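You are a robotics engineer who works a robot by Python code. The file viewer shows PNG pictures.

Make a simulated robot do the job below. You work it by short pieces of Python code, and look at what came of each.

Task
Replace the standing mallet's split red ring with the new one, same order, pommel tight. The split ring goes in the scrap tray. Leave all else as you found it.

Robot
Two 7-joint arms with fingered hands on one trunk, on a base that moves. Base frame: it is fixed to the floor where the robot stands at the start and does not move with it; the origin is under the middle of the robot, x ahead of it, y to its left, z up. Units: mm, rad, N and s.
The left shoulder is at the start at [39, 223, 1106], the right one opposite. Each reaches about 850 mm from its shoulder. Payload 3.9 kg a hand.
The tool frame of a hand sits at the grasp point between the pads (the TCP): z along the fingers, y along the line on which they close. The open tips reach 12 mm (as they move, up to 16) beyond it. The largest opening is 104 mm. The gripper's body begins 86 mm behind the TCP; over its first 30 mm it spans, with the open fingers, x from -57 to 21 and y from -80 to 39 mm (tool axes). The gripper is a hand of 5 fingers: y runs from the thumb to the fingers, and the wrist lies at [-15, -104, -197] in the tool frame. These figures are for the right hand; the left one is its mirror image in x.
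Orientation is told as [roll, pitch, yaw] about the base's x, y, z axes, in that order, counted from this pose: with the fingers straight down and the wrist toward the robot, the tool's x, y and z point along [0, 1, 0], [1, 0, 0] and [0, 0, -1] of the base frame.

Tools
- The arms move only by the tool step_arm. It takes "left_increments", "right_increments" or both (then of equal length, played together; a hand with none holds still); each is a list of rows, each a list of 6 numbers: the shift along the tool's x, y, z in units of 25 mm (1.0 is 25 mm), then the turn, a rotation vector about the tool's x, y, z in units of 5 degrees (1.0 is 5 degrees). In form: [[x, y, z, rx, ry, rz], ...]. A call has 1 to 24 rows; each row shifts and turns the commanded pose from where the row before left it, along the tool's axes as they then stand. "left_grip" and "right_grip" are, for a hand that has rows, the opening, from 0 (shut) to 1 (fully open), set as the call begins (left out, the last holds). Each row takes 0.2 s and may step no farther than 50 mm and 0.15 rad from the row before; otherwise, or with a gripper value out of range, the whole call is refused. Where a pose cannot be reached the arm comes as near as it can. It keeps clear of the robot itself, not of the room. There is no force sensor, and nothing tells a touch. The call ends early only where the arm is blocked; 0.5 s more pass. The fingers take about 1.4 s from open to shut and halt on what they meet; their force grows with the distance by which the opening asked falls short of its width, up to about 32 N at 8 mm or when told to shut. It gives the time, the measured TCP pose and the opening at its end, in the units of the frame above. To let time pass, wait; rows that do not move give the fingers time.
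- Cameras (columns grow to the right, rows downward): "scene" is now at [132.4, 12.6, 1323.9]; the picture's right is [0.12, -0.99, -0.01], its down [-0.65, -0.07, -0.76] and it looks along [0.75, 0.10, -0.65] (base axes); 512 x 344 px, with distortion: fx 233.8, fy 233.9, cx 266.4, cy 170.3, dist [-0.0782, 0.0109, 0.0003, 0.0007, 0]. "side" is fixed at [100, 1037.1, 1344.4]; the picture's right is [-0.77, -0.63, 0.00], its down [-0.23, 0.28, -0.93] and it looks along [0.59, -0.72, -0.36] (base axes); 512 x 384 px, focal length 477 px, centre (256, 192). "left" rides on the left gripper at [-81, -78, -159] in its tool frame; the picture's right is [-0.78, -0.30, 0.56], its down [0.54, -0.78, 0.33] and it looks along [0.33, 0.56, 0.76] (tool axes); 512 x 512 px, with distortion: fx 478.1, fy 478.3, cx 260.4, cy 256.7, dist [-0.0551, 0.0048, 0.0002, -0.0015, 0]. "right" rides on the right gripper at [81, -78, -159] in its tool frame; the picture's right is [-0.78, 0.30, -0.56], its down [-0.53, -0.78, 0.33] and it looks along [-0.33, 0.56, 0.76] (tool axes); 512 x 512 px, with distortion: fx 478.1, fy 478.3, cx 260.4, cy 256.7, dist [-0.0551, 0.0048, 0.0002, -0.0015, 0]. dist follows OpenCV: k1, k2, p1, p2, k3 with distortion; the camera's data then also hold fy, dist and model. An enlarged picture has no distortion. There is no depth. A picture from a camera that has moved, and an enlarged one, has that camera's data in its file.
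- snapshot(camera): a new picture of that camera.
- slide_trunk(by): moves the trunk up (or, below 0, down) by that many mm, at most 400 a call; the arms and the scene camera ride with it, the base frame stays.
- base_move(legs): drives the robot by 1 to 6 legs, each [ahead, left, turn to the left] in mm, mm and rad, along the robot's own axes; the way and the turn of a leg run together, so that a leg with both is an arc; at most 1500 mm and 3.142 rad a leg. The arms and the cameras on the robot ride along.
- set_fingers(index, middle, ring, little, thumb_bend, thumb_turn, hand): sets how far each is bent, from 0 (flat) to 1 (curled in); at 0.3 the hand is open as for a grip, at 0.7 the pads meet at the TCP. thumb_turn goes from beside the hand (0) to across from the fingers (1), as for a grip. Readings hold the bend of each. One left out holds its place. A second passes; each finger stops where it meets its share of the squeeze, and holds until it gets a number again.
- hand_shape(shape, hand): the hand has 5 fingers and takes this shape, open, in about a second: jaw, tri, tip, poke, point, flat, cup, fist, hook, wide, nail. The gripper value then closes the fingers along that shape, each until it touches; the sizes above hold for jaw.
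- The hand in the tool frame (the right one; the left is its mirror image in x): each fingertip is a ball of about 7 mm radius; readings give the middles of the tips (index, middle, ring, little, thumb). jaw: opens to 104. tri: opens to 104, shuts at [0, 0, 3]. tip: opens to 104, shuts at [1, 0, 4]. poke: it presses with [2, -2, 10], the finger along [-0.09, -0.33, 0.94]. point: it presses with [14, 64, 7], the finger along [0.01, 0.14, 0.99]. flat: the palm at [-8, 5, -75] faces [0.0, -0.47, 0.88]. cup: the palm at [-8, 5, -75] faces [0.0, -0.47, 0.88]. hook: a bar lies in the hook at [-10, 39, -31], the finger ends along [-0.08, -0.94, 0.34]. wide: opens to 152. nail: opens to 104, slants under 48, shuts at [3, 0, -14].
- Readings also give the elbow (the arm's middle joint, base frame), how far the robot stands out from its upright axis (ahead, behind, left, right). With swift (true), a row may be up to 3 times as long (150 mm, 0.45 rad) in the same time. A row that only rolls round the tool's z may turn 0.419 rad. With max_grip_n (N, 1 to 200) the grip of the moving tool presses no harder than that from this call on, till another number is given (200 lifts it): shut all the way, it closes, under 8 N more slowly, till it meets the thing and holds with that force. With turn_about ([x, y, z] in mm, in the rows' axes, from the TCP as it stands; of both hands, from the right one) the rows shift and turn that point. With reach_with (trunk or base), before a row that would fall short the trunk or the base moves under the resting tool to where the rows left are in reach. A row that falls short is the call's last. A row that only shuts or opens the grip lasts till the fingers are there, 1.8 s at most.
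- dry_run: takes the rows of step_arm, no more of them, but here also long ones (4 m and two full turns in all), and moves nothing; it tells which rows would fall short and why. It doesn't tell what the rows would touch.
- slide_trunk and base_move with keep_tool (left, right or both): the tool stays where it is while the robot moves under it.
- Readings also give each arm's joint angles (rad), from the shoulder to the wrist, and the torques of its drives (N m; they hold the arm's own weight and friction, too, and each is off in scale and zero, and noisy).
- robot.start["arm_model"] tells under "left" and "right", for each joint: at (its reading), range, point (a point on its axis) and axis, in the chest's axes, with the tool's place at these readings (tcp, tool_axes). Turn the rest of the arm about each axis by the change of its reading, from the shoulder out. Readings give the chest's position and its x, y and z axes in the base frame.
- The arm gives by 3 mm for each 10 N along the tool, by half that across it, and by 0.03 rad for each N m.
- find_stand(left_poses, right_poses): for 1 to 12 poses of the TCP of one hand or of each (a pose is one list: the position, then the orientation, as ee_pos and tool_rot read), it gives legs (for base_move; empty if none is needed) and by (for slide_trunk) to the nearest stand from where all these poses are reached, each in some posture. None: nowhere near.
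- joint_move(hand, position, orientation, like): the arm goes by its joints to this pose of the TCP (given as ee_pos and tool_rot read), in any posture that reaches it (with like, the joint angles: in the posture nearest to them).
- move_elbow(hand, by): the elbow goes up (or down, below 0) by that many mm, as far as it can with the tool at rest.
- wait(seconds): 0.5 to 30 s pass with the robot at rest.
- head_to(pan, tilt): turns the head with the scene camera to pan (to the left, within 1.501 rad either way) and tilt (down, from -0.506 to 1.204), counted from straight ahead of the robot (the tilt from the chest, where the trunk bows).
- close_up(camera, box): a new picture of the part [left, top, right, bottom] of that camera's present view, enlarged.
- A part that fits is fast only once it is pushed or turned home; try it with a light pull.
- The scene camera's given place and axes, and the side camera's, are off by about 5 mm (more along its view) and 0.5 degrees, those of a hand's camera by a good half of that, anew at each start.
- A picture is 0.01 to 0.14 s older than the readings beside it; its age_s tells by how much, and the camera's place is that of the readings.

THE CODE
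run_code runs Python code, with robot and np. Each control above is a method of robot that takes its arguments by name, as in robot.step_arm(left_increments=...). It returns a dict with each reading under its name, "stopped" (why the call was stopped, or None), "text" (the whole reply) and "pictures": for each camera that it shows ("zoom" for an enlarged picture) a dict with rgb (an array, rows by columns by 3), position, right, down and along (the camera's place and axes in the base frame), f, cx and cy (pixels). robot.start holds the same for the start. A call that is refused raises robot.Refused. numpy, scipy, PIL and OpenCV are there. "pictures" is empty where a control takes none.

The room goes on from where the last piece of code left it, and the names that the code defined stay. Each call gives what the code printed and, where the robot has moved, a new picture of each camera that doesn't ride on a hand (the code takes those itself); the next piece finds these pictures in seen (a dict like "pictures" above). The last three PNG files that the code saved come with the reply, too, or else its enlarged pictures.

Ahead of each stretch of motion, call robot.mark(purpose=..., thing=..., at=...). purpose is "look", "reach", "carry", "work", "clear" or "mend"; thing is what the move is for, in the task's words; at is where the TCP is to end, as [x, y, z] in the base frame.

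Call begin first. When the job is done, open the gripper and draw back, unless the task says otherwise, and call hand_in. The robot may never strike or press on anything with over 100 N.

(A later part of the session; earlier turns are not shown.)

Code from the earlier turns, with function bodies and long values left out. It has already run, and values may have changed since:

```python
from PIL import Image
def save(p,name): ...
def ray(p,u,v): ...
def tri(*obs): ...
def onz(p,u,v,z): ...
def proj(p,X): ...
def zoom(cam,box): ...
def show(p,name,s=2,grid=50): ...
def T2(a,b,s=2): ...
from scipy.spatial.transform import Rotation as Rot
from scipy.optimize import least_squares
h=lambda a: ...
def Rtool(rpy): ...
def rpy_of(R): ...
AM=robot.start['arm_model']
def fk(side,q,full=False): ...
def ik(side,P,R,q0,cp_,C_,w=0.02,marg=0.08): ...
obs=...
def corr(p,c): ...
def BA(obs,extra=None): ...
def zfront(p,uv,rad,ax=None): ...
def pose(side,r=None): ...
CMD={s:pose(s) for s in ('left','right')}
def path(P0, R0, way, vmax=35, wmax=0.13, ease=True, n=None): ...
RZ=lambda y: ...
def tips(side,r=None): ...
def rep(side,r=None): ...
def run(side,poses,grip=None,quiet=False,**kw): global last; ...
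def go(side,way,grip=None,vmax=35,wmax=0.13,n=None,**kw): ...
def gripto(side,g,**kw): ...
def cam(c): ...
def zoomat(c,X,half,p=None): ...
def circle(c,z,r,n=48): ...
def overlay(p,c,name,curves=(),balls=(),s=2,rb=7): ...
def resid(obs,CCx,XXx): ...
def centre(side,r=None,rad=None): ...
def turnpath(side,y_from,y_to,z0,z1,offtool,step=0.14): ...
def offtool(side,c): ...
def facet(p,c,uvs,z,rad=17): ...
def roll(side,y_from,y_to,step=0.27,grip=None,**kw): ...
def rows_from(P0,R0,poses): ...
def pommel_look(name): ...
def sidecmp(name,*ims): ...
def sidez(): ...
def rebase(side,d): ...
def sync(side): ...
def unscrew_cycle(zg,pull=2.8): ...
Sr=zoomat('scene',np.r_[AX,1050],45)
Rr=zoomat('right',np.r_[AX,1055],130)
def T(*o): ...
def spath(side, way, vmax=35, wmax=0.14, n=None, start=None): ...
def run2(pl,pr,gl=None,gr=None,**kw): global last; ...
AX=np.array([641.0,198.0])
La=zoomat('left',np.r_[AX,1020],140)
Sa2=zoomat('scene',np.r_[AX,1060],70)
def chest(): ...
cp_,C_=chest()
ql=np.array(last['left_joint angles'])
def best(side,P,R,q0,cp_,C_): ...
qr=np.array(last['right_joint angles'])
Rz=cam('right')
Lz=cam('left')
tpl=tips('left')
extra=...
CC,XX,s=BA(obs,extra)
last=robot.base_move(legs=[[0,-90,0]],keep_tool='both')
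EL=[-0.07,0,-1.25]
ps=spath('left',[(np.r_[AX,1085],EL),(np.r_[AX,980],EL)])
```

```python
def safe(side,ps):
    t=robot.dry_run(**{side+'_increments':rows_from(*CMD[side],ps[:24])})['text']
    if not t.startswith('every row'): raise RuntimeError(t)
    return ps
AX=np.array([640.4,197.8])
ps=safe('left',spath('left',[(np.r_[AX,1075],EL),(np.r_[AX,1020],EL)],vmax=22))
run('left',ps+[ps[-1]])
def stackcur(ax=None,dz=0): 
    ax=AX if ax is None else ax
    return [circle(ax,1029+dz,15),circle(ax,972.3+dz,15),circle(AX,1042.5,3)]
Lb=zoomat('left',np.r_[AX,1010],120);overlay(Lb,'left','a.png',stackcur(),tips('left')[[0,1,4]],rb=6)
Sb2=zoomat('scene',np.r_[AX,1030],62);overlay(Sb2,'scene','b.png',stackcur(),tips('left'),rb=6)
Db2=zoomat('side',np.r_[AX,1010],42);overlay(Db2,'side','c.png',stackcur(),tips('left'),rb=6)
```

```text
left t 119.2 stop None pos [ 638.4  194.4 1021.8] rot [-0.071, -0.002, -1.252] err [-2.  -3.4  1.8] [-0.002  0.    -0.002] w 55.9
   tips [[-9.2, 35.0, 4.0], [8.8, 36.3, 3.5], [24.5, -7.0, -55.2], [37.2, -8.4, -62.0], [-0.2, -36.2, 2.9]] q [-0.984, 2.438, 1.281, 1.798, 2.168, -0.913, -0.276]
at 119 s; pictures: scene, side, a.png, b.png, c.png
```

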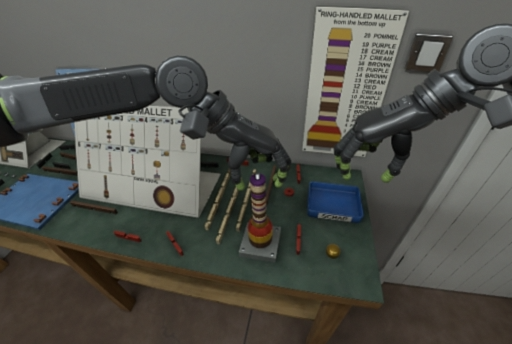

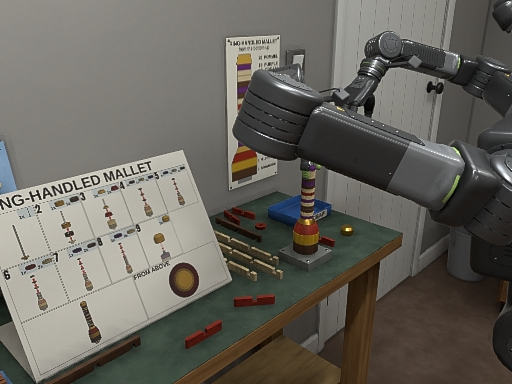

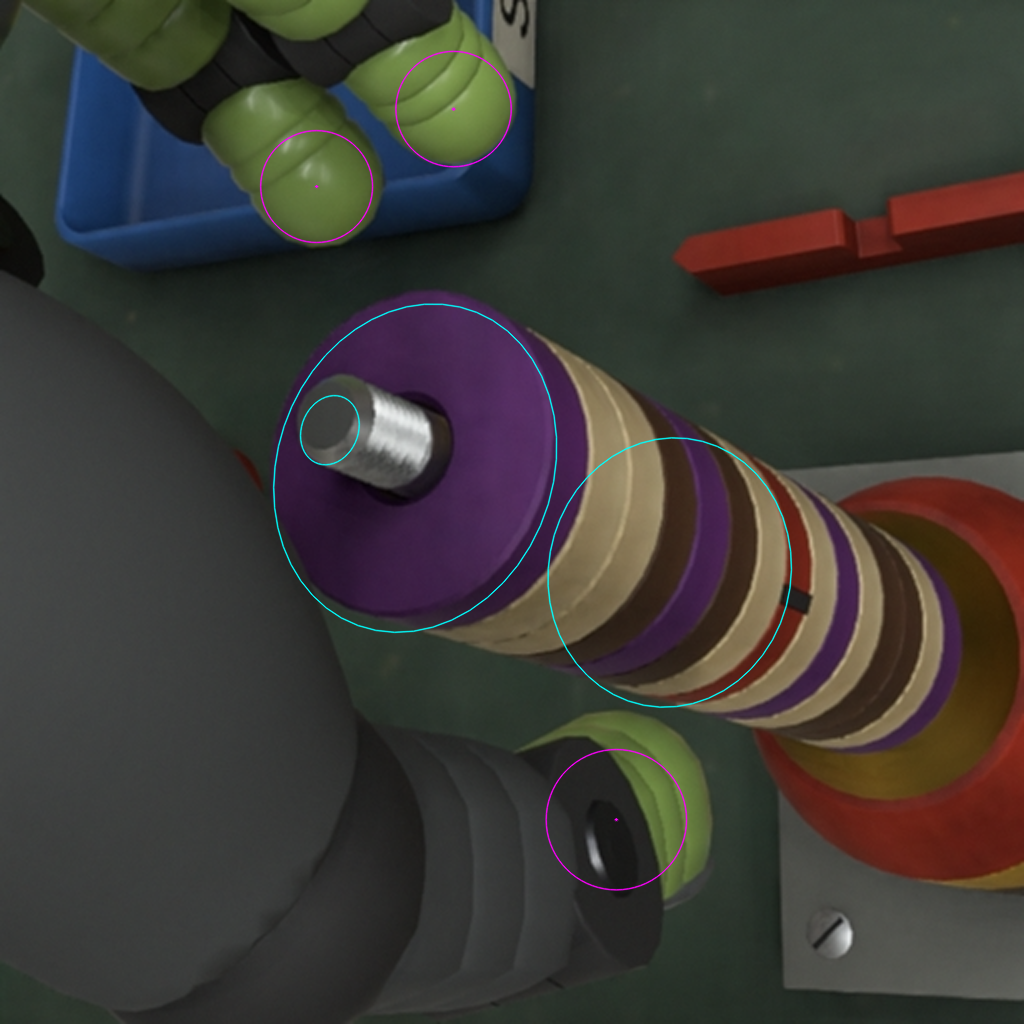

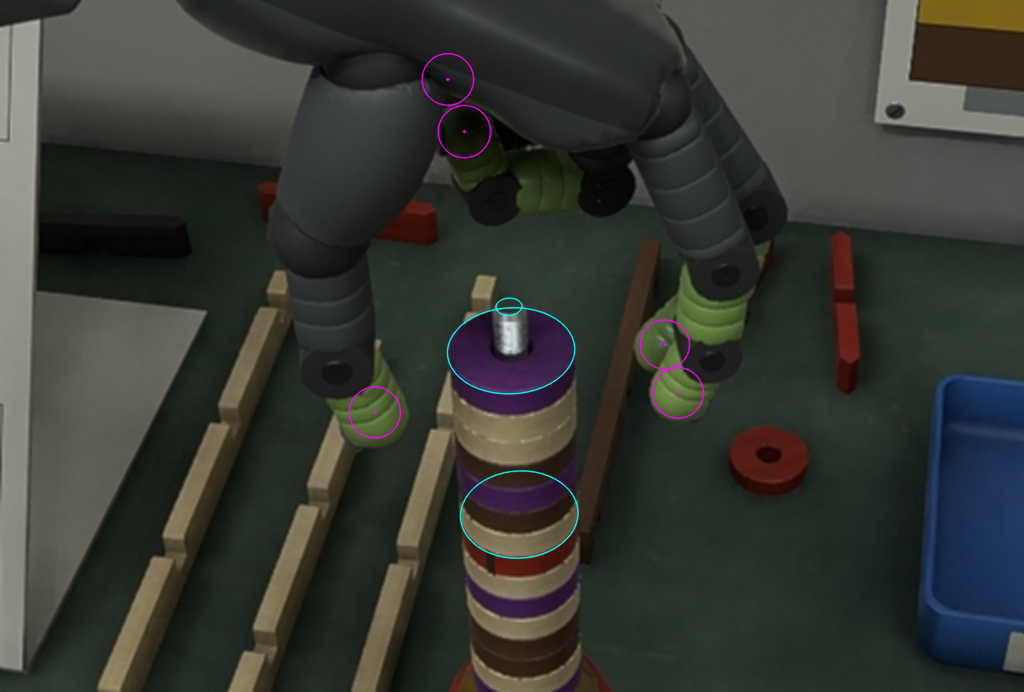

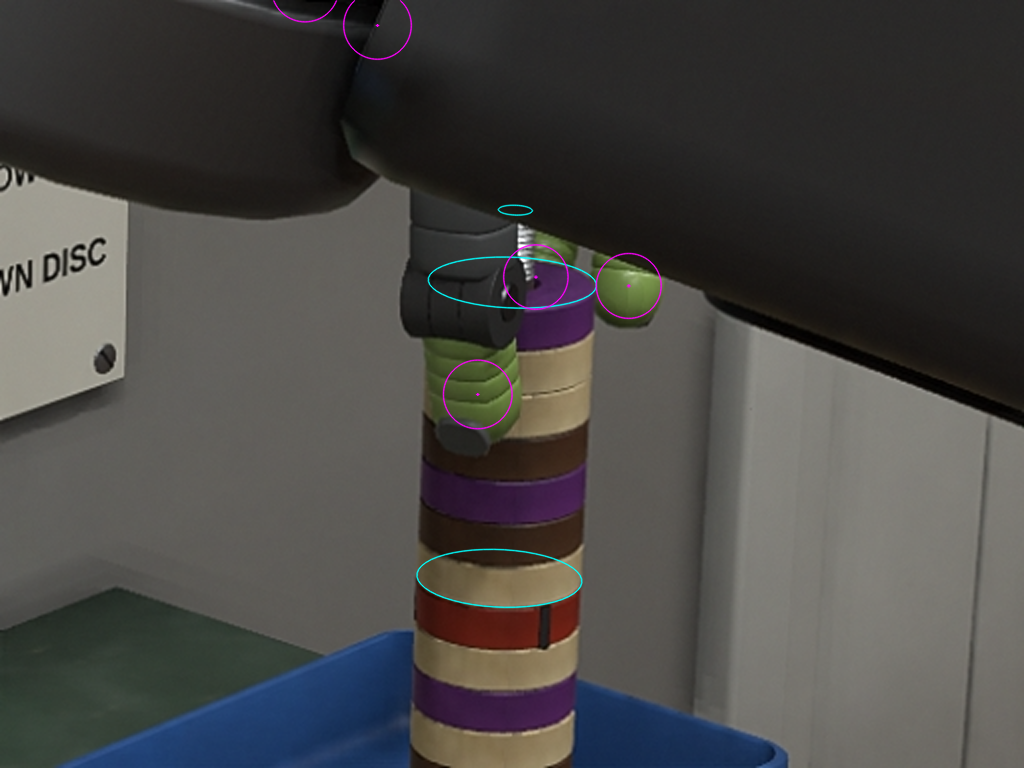

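```python
rebase('left',[-2.0,-3.4,1.8])
G=np.array([640.4,196.8,983.5])
ps=safe('left',spath('left',[([G[0],G[1],1012],EL),(G,EL)],vmax=9))
run('left',ps+[ps[-1]],grip=0.37)
def look3(side,X,cur,tag='',hs=110,ss=42,ds=36,balls=True,rb=6):
    b=tips(side)[[0,1,4]] if balls else []
    H=zoomat(side,X,hs);overlay(H,side,'a.png',cur,b,rb=rb)
    S=zoomat('scene',X,ss);overlay(S,'scene','b.png',cur,b,rb=rb)
    D=zoomat('side',X,ds);overlay(D,'side','c.png',cur,b,rb=rb)
    return H,S,D
Lc,Sc2,Dc2=look3('left',np.r_[AX,995],stackcur(),hs=130,ss=48,ds=42)
```

```text
left t 120.9 stop None pos [641.5 197.5 983.2] rot [-0.071, -0.002, -1.253] err [ 1.1  0.7 -0.3] [-0.002  0.    -0.003] w 40.2
   tips [[-8.5, 26.0, 4.4], [9.2, 24.9, 3.4], [24.5, -7.0, -55.2], [35.3, -8.1, -60.8], [-0.8, -27.4, 3.3]] q [-1.014, 2.436, 1.192, 1.819, 2.152, -0.815, -0.319]
at 121 s; pictures: scene, side, a.png, b.png, c.png
```

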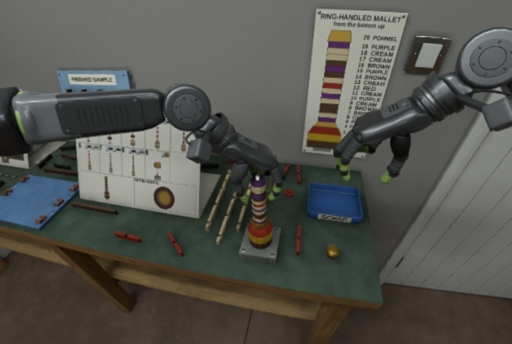

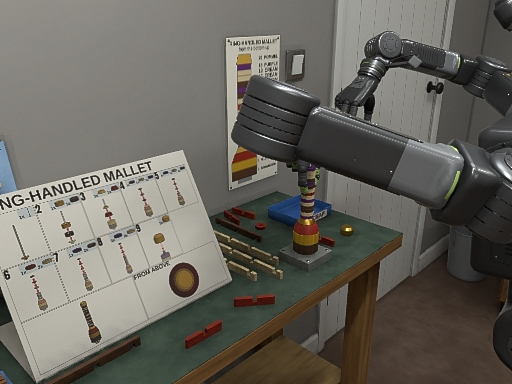

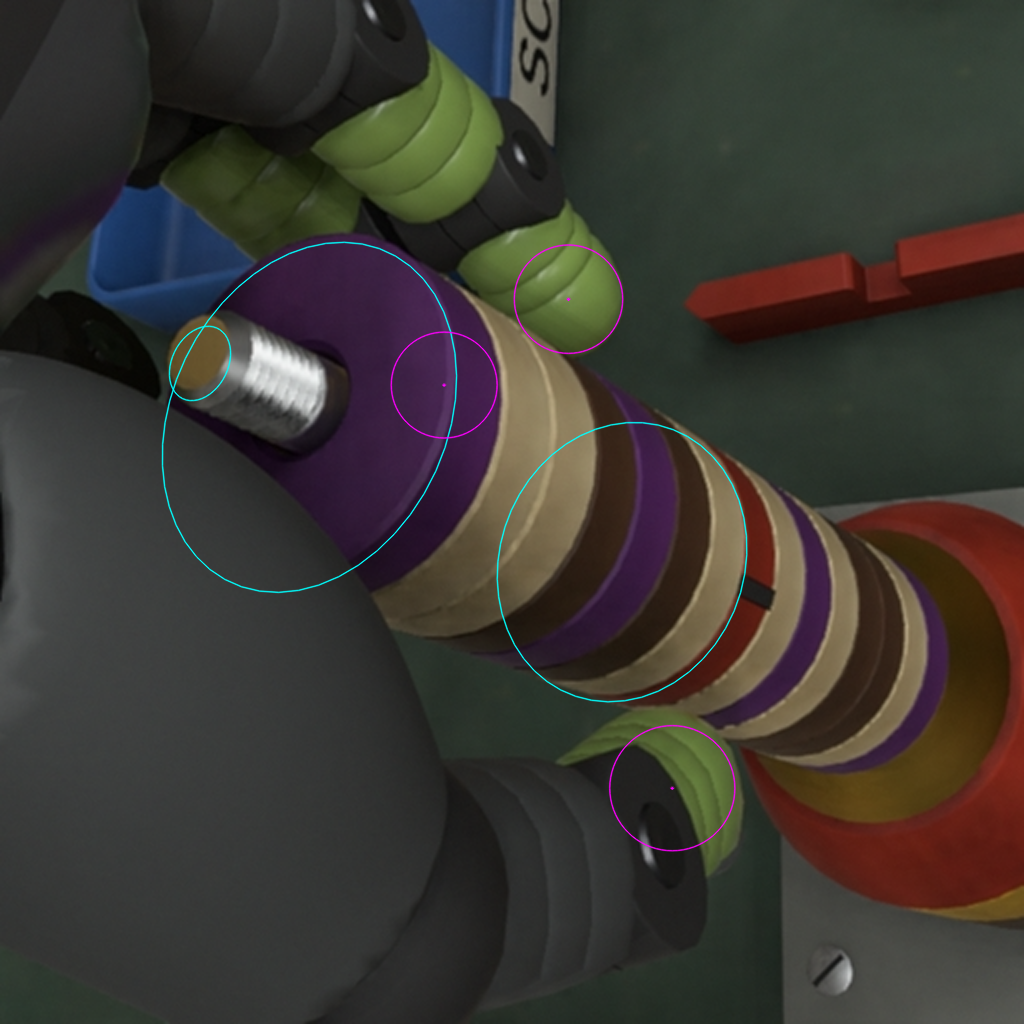

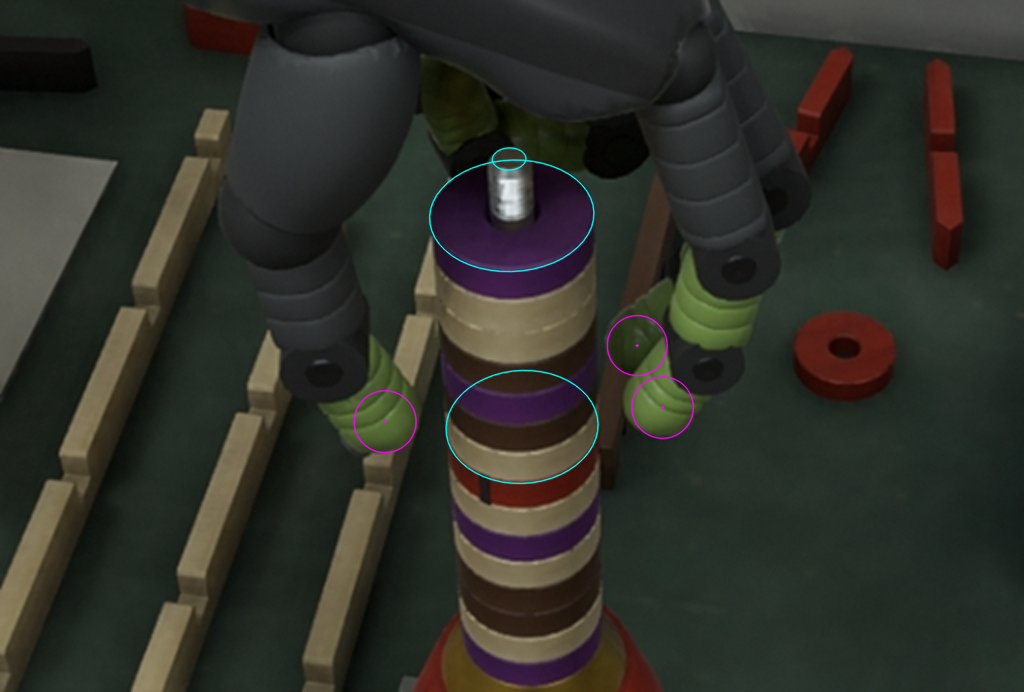

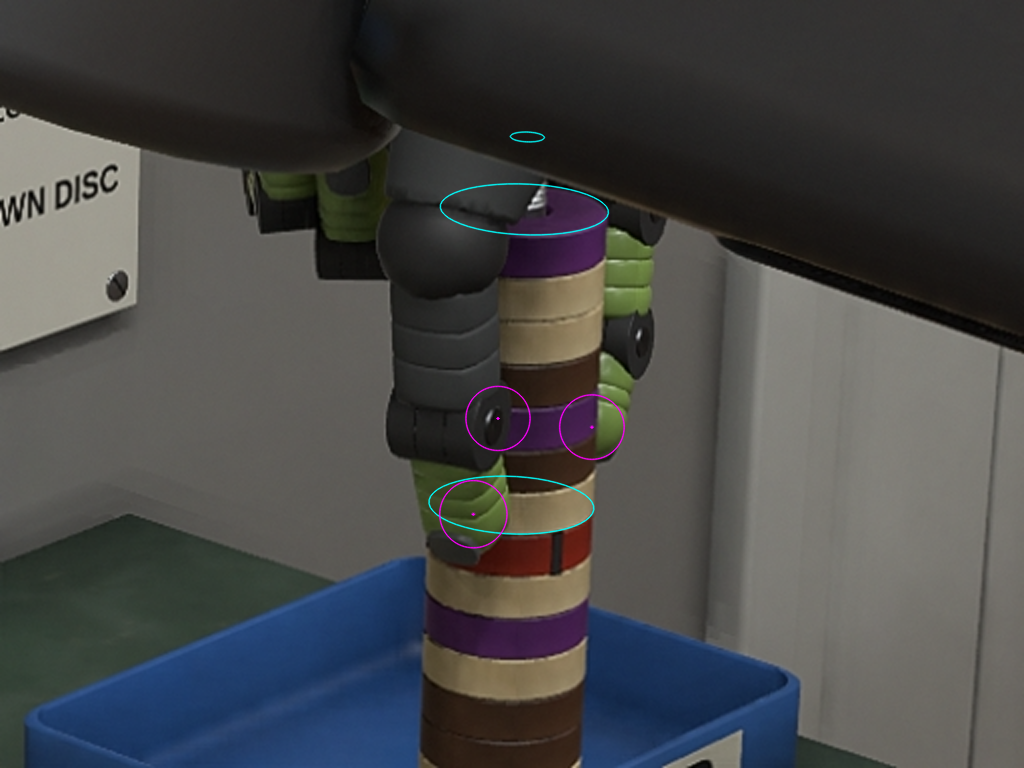

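```python
P,R=CMD['left'];run('left',[(P+[-0.8,-0.3,-1.6],R)],quiet=True)
gripto('left',0,max_grip_n=6);print(centre('left'))
Ld,Sd2,Dd2=look3('left',np.r_[AX,995],stackcur(),hs=130,ss=48,ds=42)
```

```text
left t 122.7 stop None pos [640.9 198.5 981.1] rot [-0.071, -0.002, -1.253] err [ 1.3  2.  -0.8] [-0.002  0.    -0.003] w 27.8
   tips [[-8.0, 18.8, 3.6], [8.7, 19.4, 3.6], [24.0, -6.6, -56.9], [35.6, -8.0, -64.2], [0.8, -20.4, 1.4]] q [-1.014, 2.436, 1.187, 1.824, 2.147, -0.808, -0.314]
(array([641.71, 198.51]), np.float64(20.64), array([978.1, 976.9, 979.6]))
at 123 s; pictures: scene, side, a.png, b.png, c.png
```

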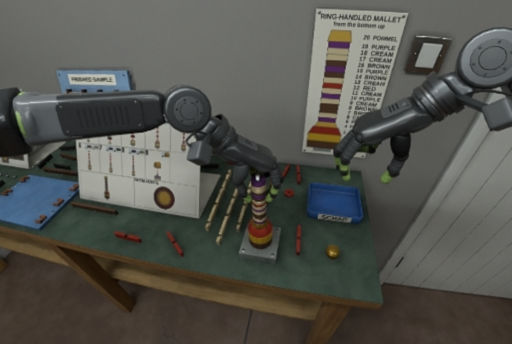

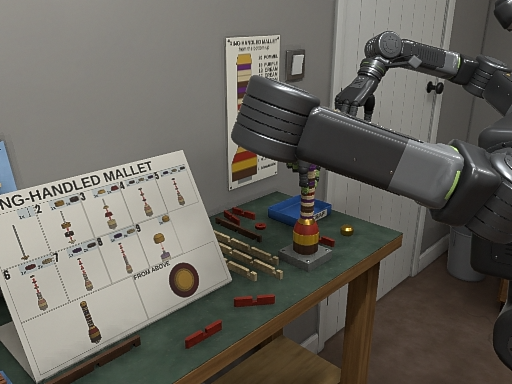

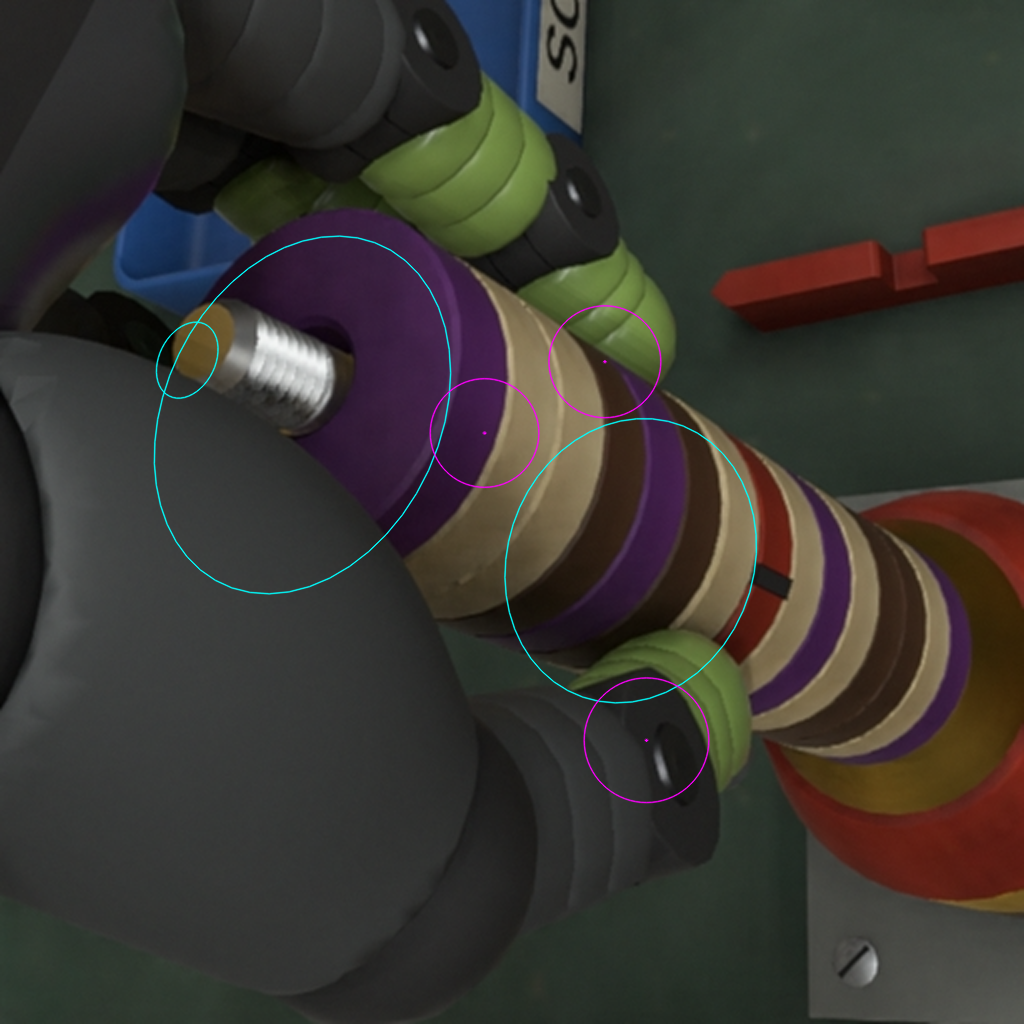

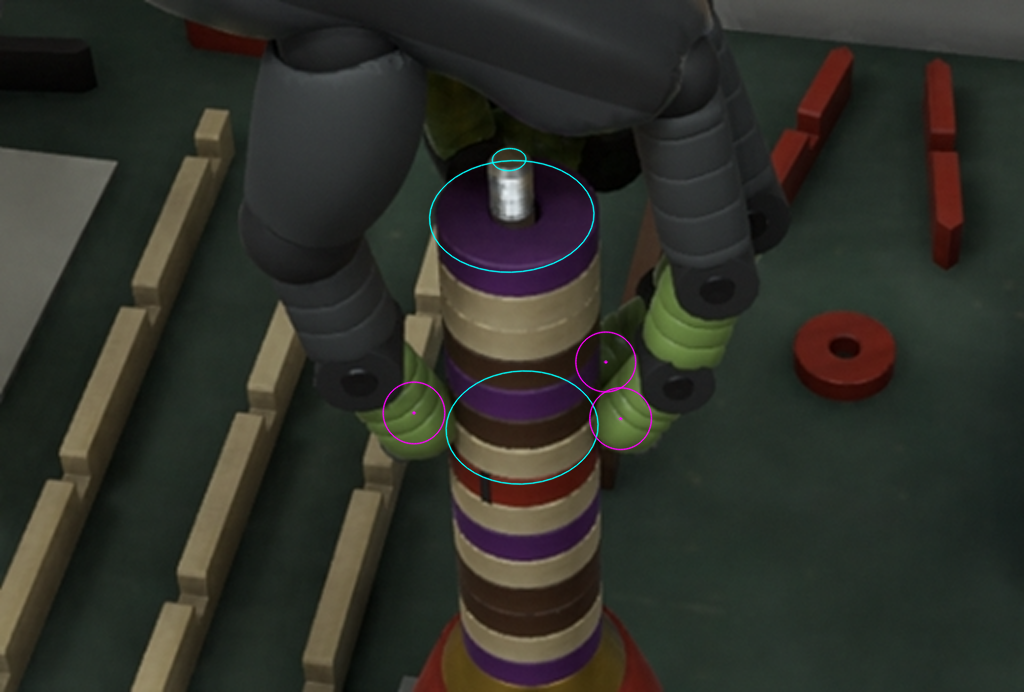

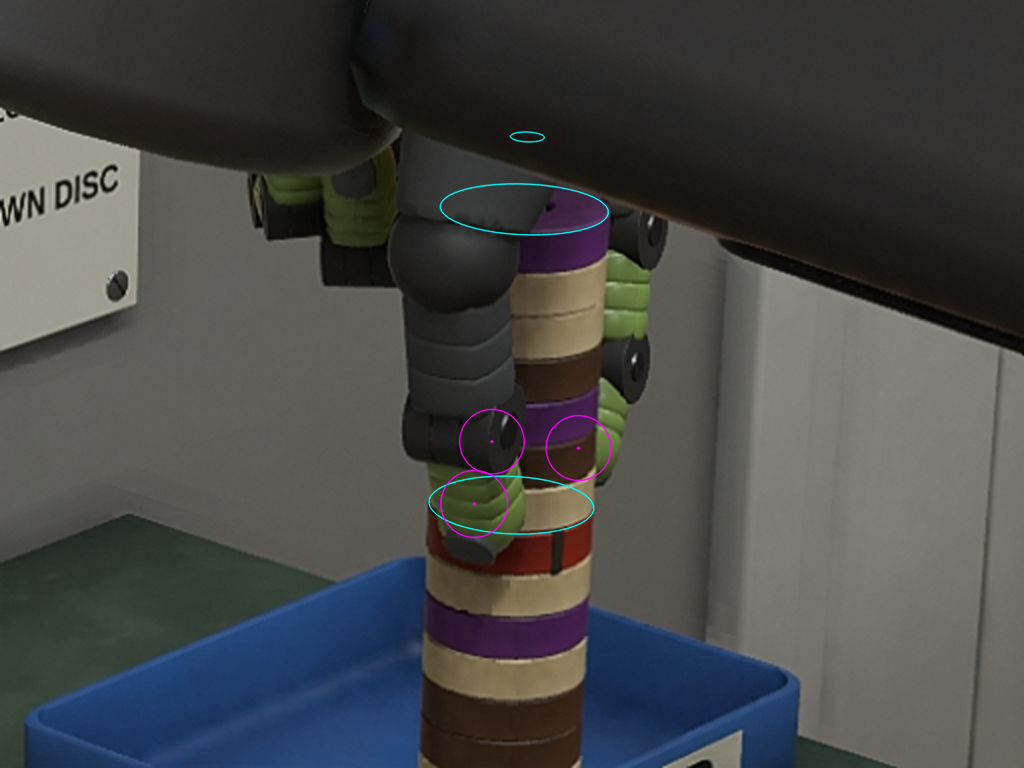

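```python
robot.mark(purpose='carry',thing='the seven upper rings (off the rod, held aside)',at=[620,400,1075])
P,R=CMD['left'];run('left',[(P+[0,0.3,dz],R) for dz in (1.5,4,7,10,11,11)]);print(centre('left'))
Le,Se2,De2=look3('left',np.r_[AX,995],[],hs=130,ss=48,ds=42,balls=False)
```

```text
left t 124.1 stop None pos [642.1 197.6 992.5] rot [-0.069, -0.002, -1.253] err [ 2.5  0.8 -0.4] [-0.002 -0.002 -0.003] w 25.7
   tips [[-8.6, 18.5, 4.4], [9.0, 18.1, 4.0], [25.1, -4.1, -65.2], [37.4, -5.9, -68.8], [0.6, -20.2, 2.9]] q [-0.998, 2.438, 1.199, 1.815, 2.164, -0.831, -0.314]
(array([641.64, 197.39]), np.float64(20.27), array([988.7, 987.9, 989.5]))
at 124 s; pictures: scene, side, a.png, b.png, c.png
```

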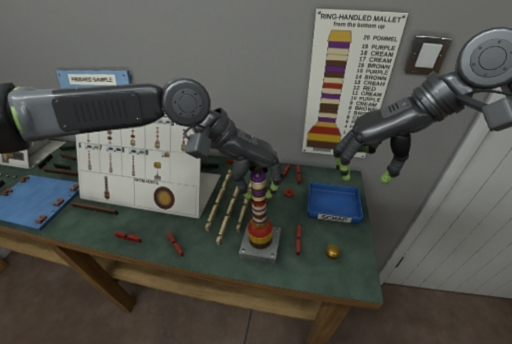

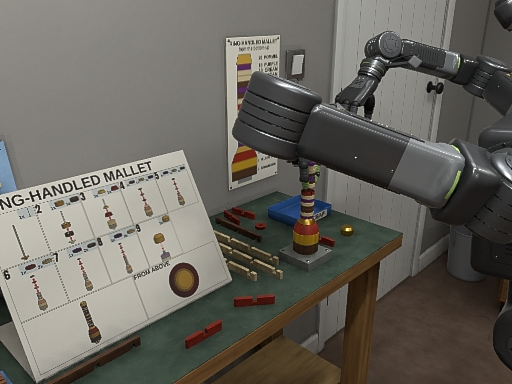

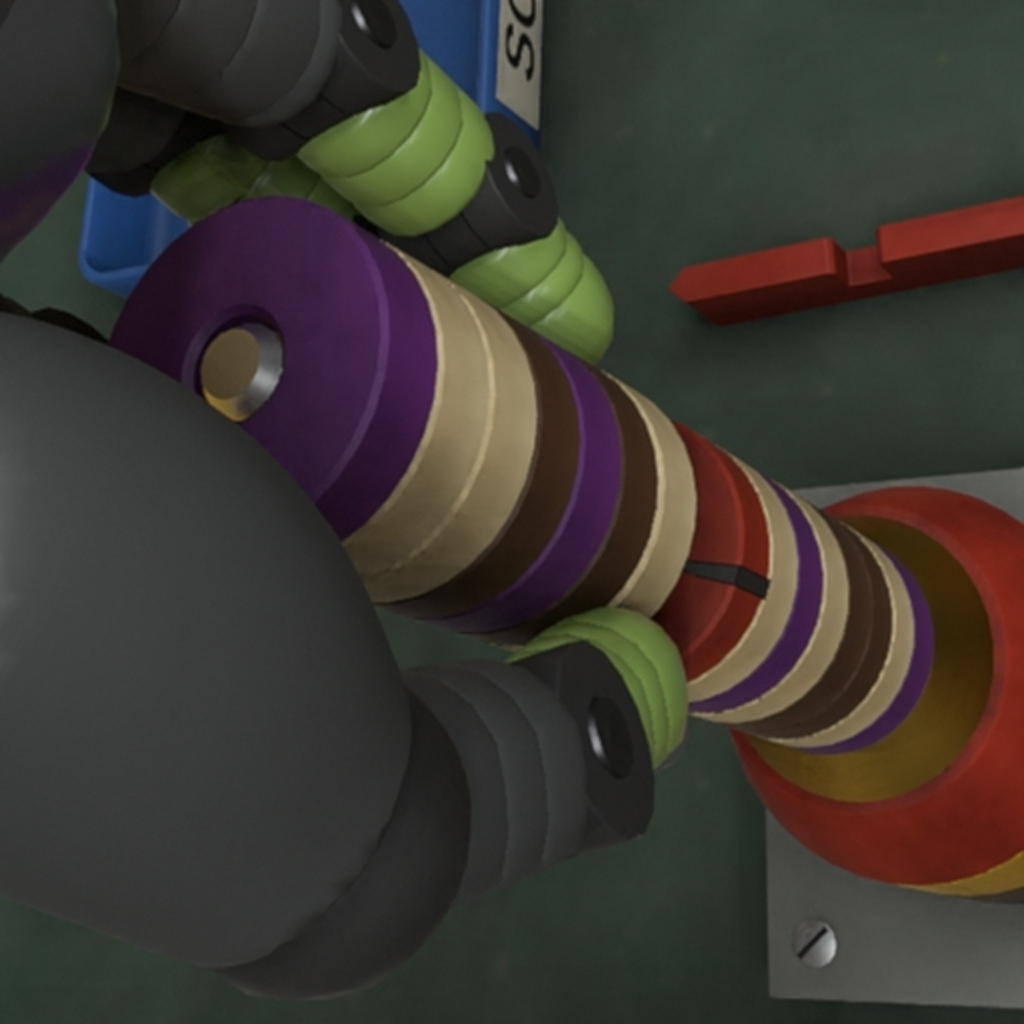

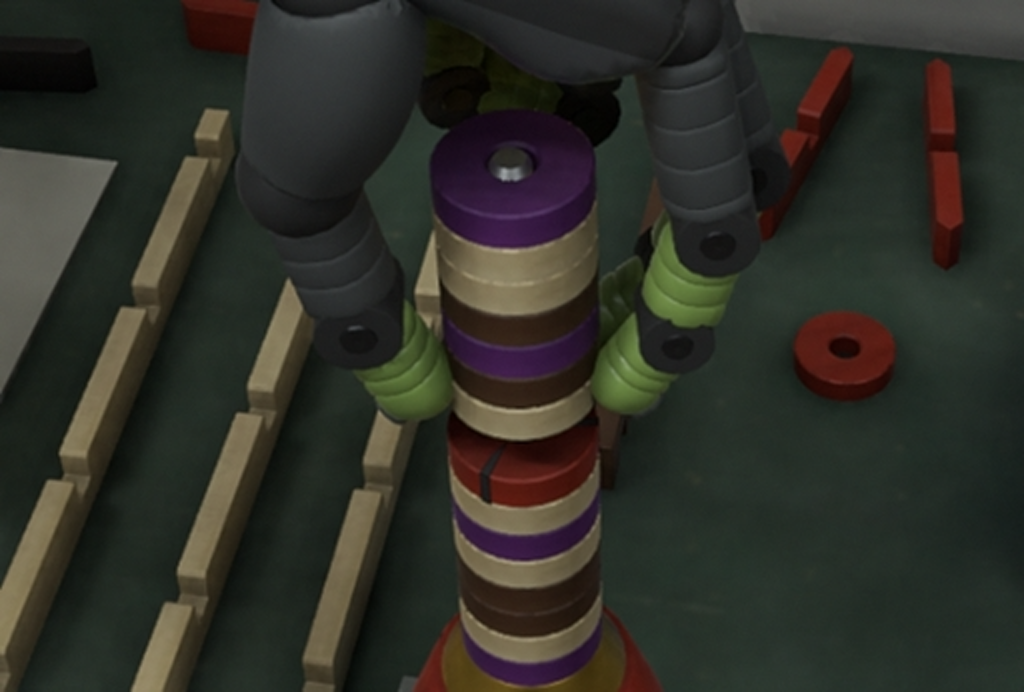

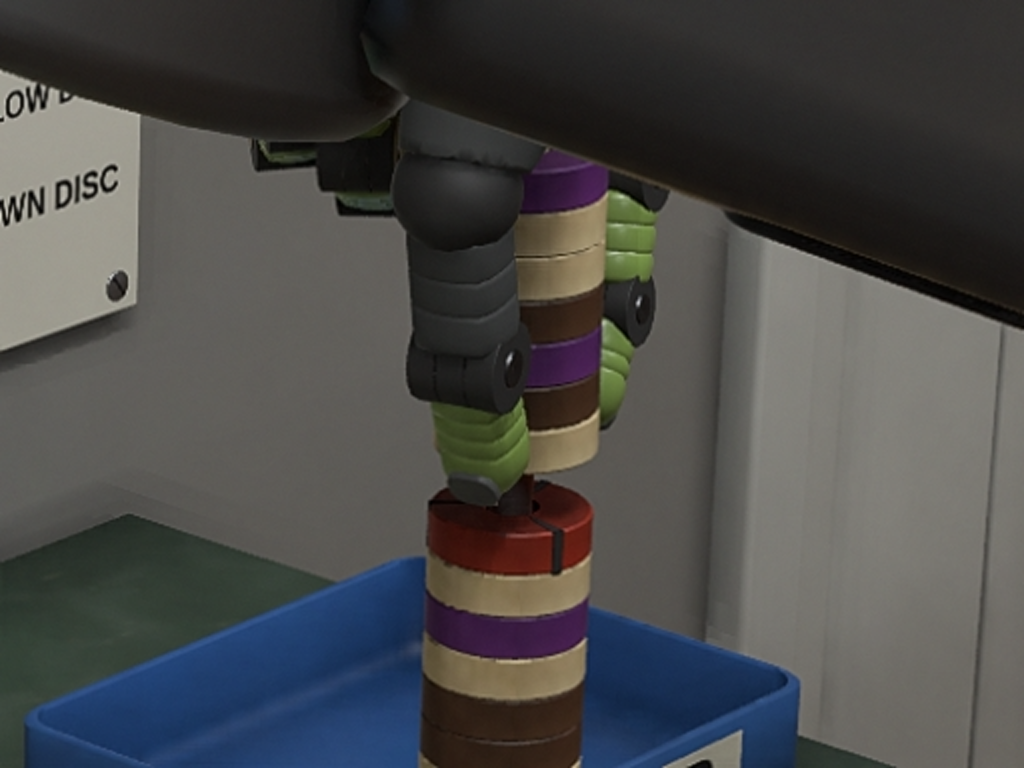

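```python
P,R=CMD['left'];ps=safe('left',[(P+[-0.6,0.3,dz],R) for dz in (3,8,14,21,28,35,42,49,55,61,66,69,70,70)])
run('left',ps);print(centre('left'))
Lf,Sf2,Df2=look3('left',np.r_[AX,1060],[],hs=150,ss=55,ds=42,balls=False)
REFup=(dict(last),CMD['left'])
```

```text
left t 127.0 stop None pos [ 640.5  198.1 1060.6] rot [-0.071, -0.002, -1.253] err [ 1.5  1.  -2.3] [-0.002  0.    -0.003] w 25.7
   tips [[-8.6, 18.5, 4.4], [9.0, 18.1, 4.0], [25.1, -4.1, -65.2], [37.4, -5.9, -68.8], [0.6, -20.2, 2.9]] q [-0.901, 2.456, 1.265, 1.737, 2.269, -0.972, -0.318]
(array([640.03, 197.89]), np.float64(20.27), array([1056.9, 1056. , 1057.6]))
at 127 s; pictures: scene, side, a.png, b.png, c.png
```

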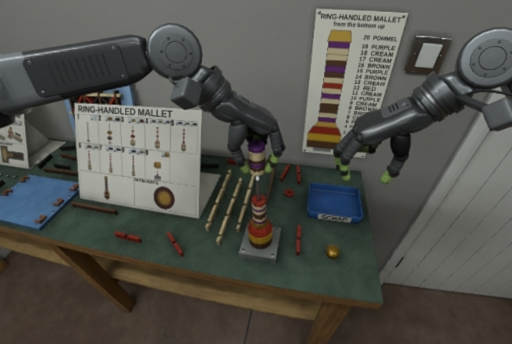

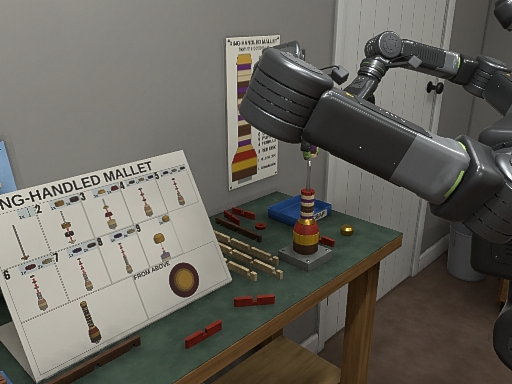

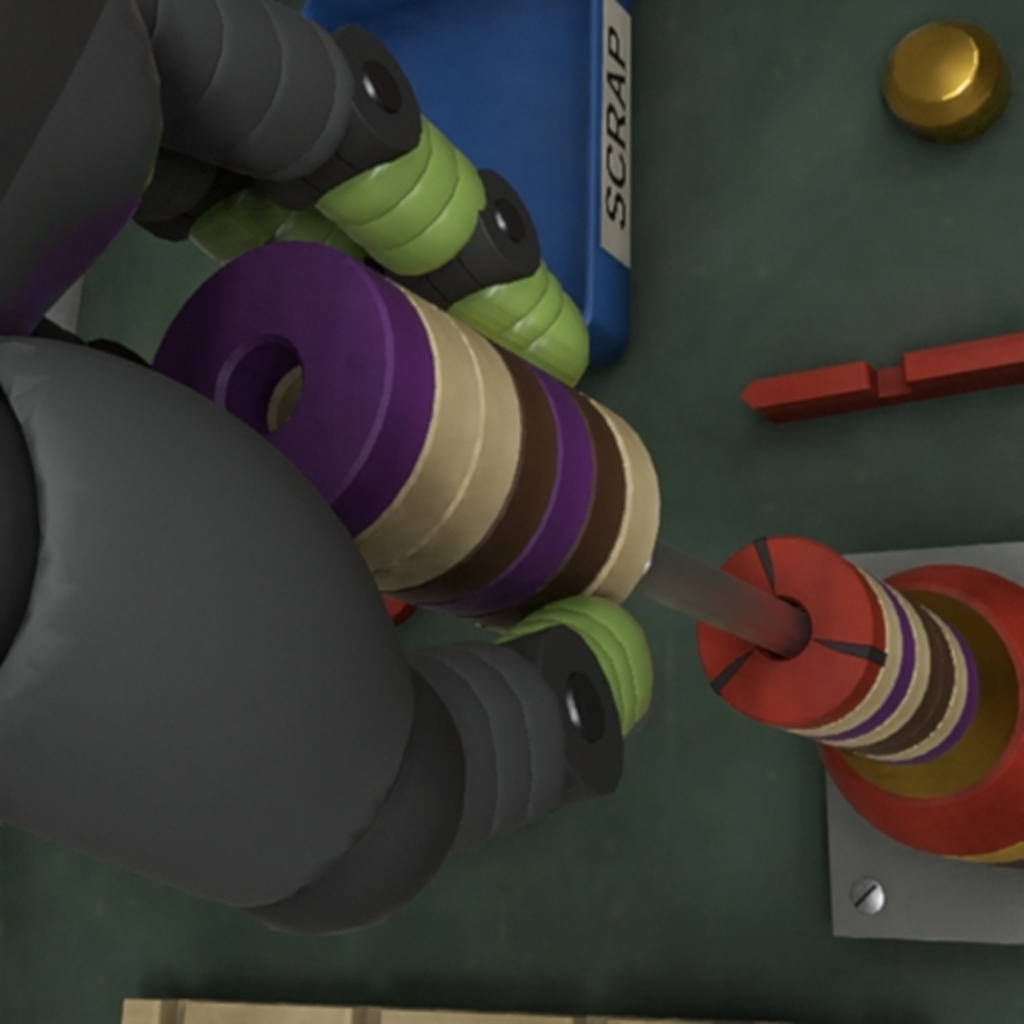

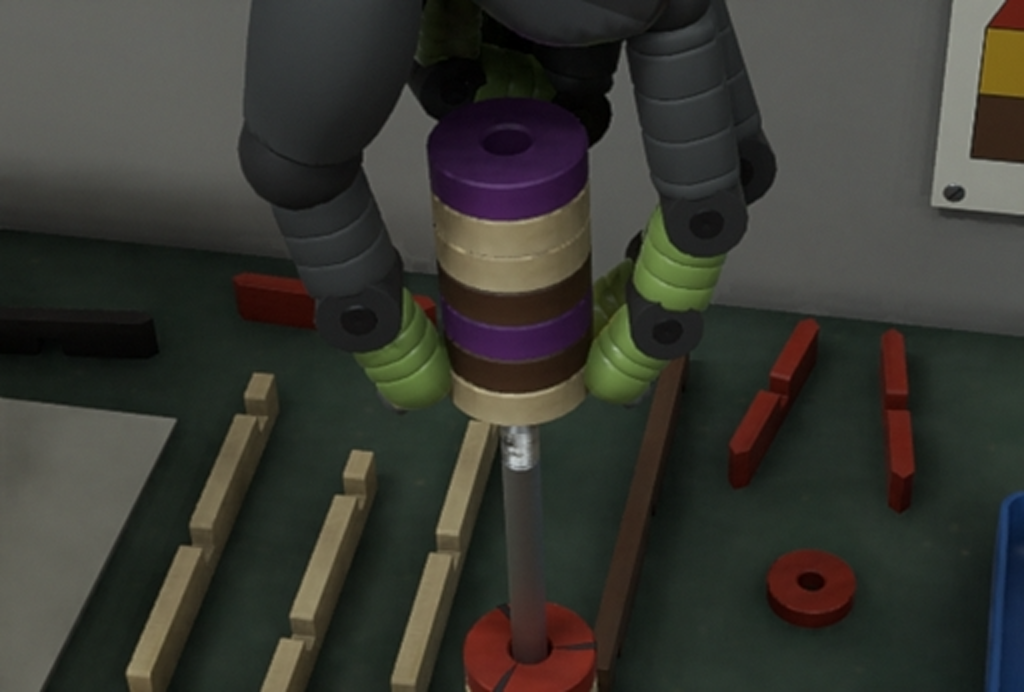

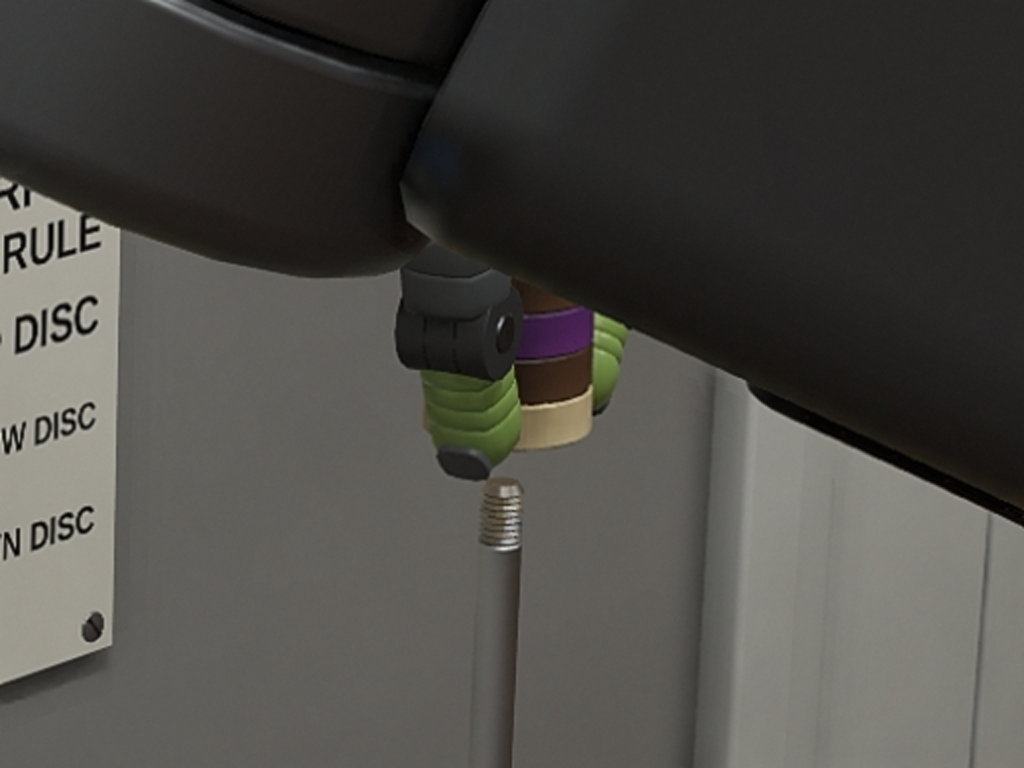

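```python
def minjerk(P0,P1,N):
    t=np.arange(1,N+1)/N;s=10*t**3-15*t**4+6*t**5
    return s
P,R=CMD['left'];LH=np.array([632,378,1078.])
s=minjerk(0,1,18)
pl=[(np.r_[P[:2]+(LH[:2]-P[:2])*f,P[2]+(LH[2]-P[2])*min(1,(i+1)/5)],R) for i,f in enumerate(s)]
safe('left',pl)
ER=[0.07,0,1.3]
pr=[CMD['right']]*5+spath('right',[([636,100,1078],[0.04,0,1.37]),(np.r_[AX,1070],ER),(np.r_[AX,1015],ER)],vmax=20,n=17)
safe('right',pr)
print(min(np.linalg.norm(a[0][:2]-b[0][:2]) for a,b in zip(pl+[pl[-1]]*4,pr)),[p.round().tolist() for p,_ in pr[12:]])
robot.mark(purpose='reach',thing='split red ring',at=[640,198,974])
run2(pl,pr+[pr[-1]])
ringcur=lambda:[circle(AX,972.3,15),circle(AX,964.1,15),circle(AX,1042.5,3)]
Rg,Sg,Dg=look3('right',np.r_[AX,1000],ringcur(),hs=130,ss=55,ds=42)
Lg=cam('left')
```

```text
180.39567622312902 [[637.0, 123.0, 1078.0], [638.0, 139.0, 1077.0], [638.0, 156.0, 1076.0], [639.0, 172.0, 1075.0], [640.0, 189.0, 1073.0], [640.0, 198.0, 1063.0], [640.0, 198.0, 1047.0], [640.0, 198.0, 1030.0], [640.0, 198.0, 1019.0], [640.0, 198.0, 1015.0]]
left t 132.6 stop None pos [ 633.6  381.3 1076.8] rot [-0.07, 0.003, -1.252] err [ 1.6  3.3 -1.2] [ 0.003  0.001 -0.002] w 23.7
   tips [[-8.6, 18.5, 4.4], [9.0, 18.9, 3.4], [25.0, -5.3, -62.8], [34.9, -7.5, -67.5], [0.6, -20.2, 2.9]] q [-0.826, 2.075, 1.251, 1.667, 2.332, -1.311, -0.644]
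right t 132.6 stop None pos [ 639.7  196.5 1014.4] rot [0.065, -0.002, 1.302] err [-0.7 -1.3 -0.6] [ 0.001 -0.005  0.002] w 52.3
   tips [[9.4, 32.9, 3.9], [-7.4, 32.9, 4.2], [-25.1, -7.5, -56.1], [-36.6, -9.2, -61.2], [-0.1, -34.0, 3.3]] q [1.997, 0.377, -1.66, 1.63, 1.988, -0.942, -0.082]
at 133 s; pictures: scene, side, a.png, b.png, c.png
```

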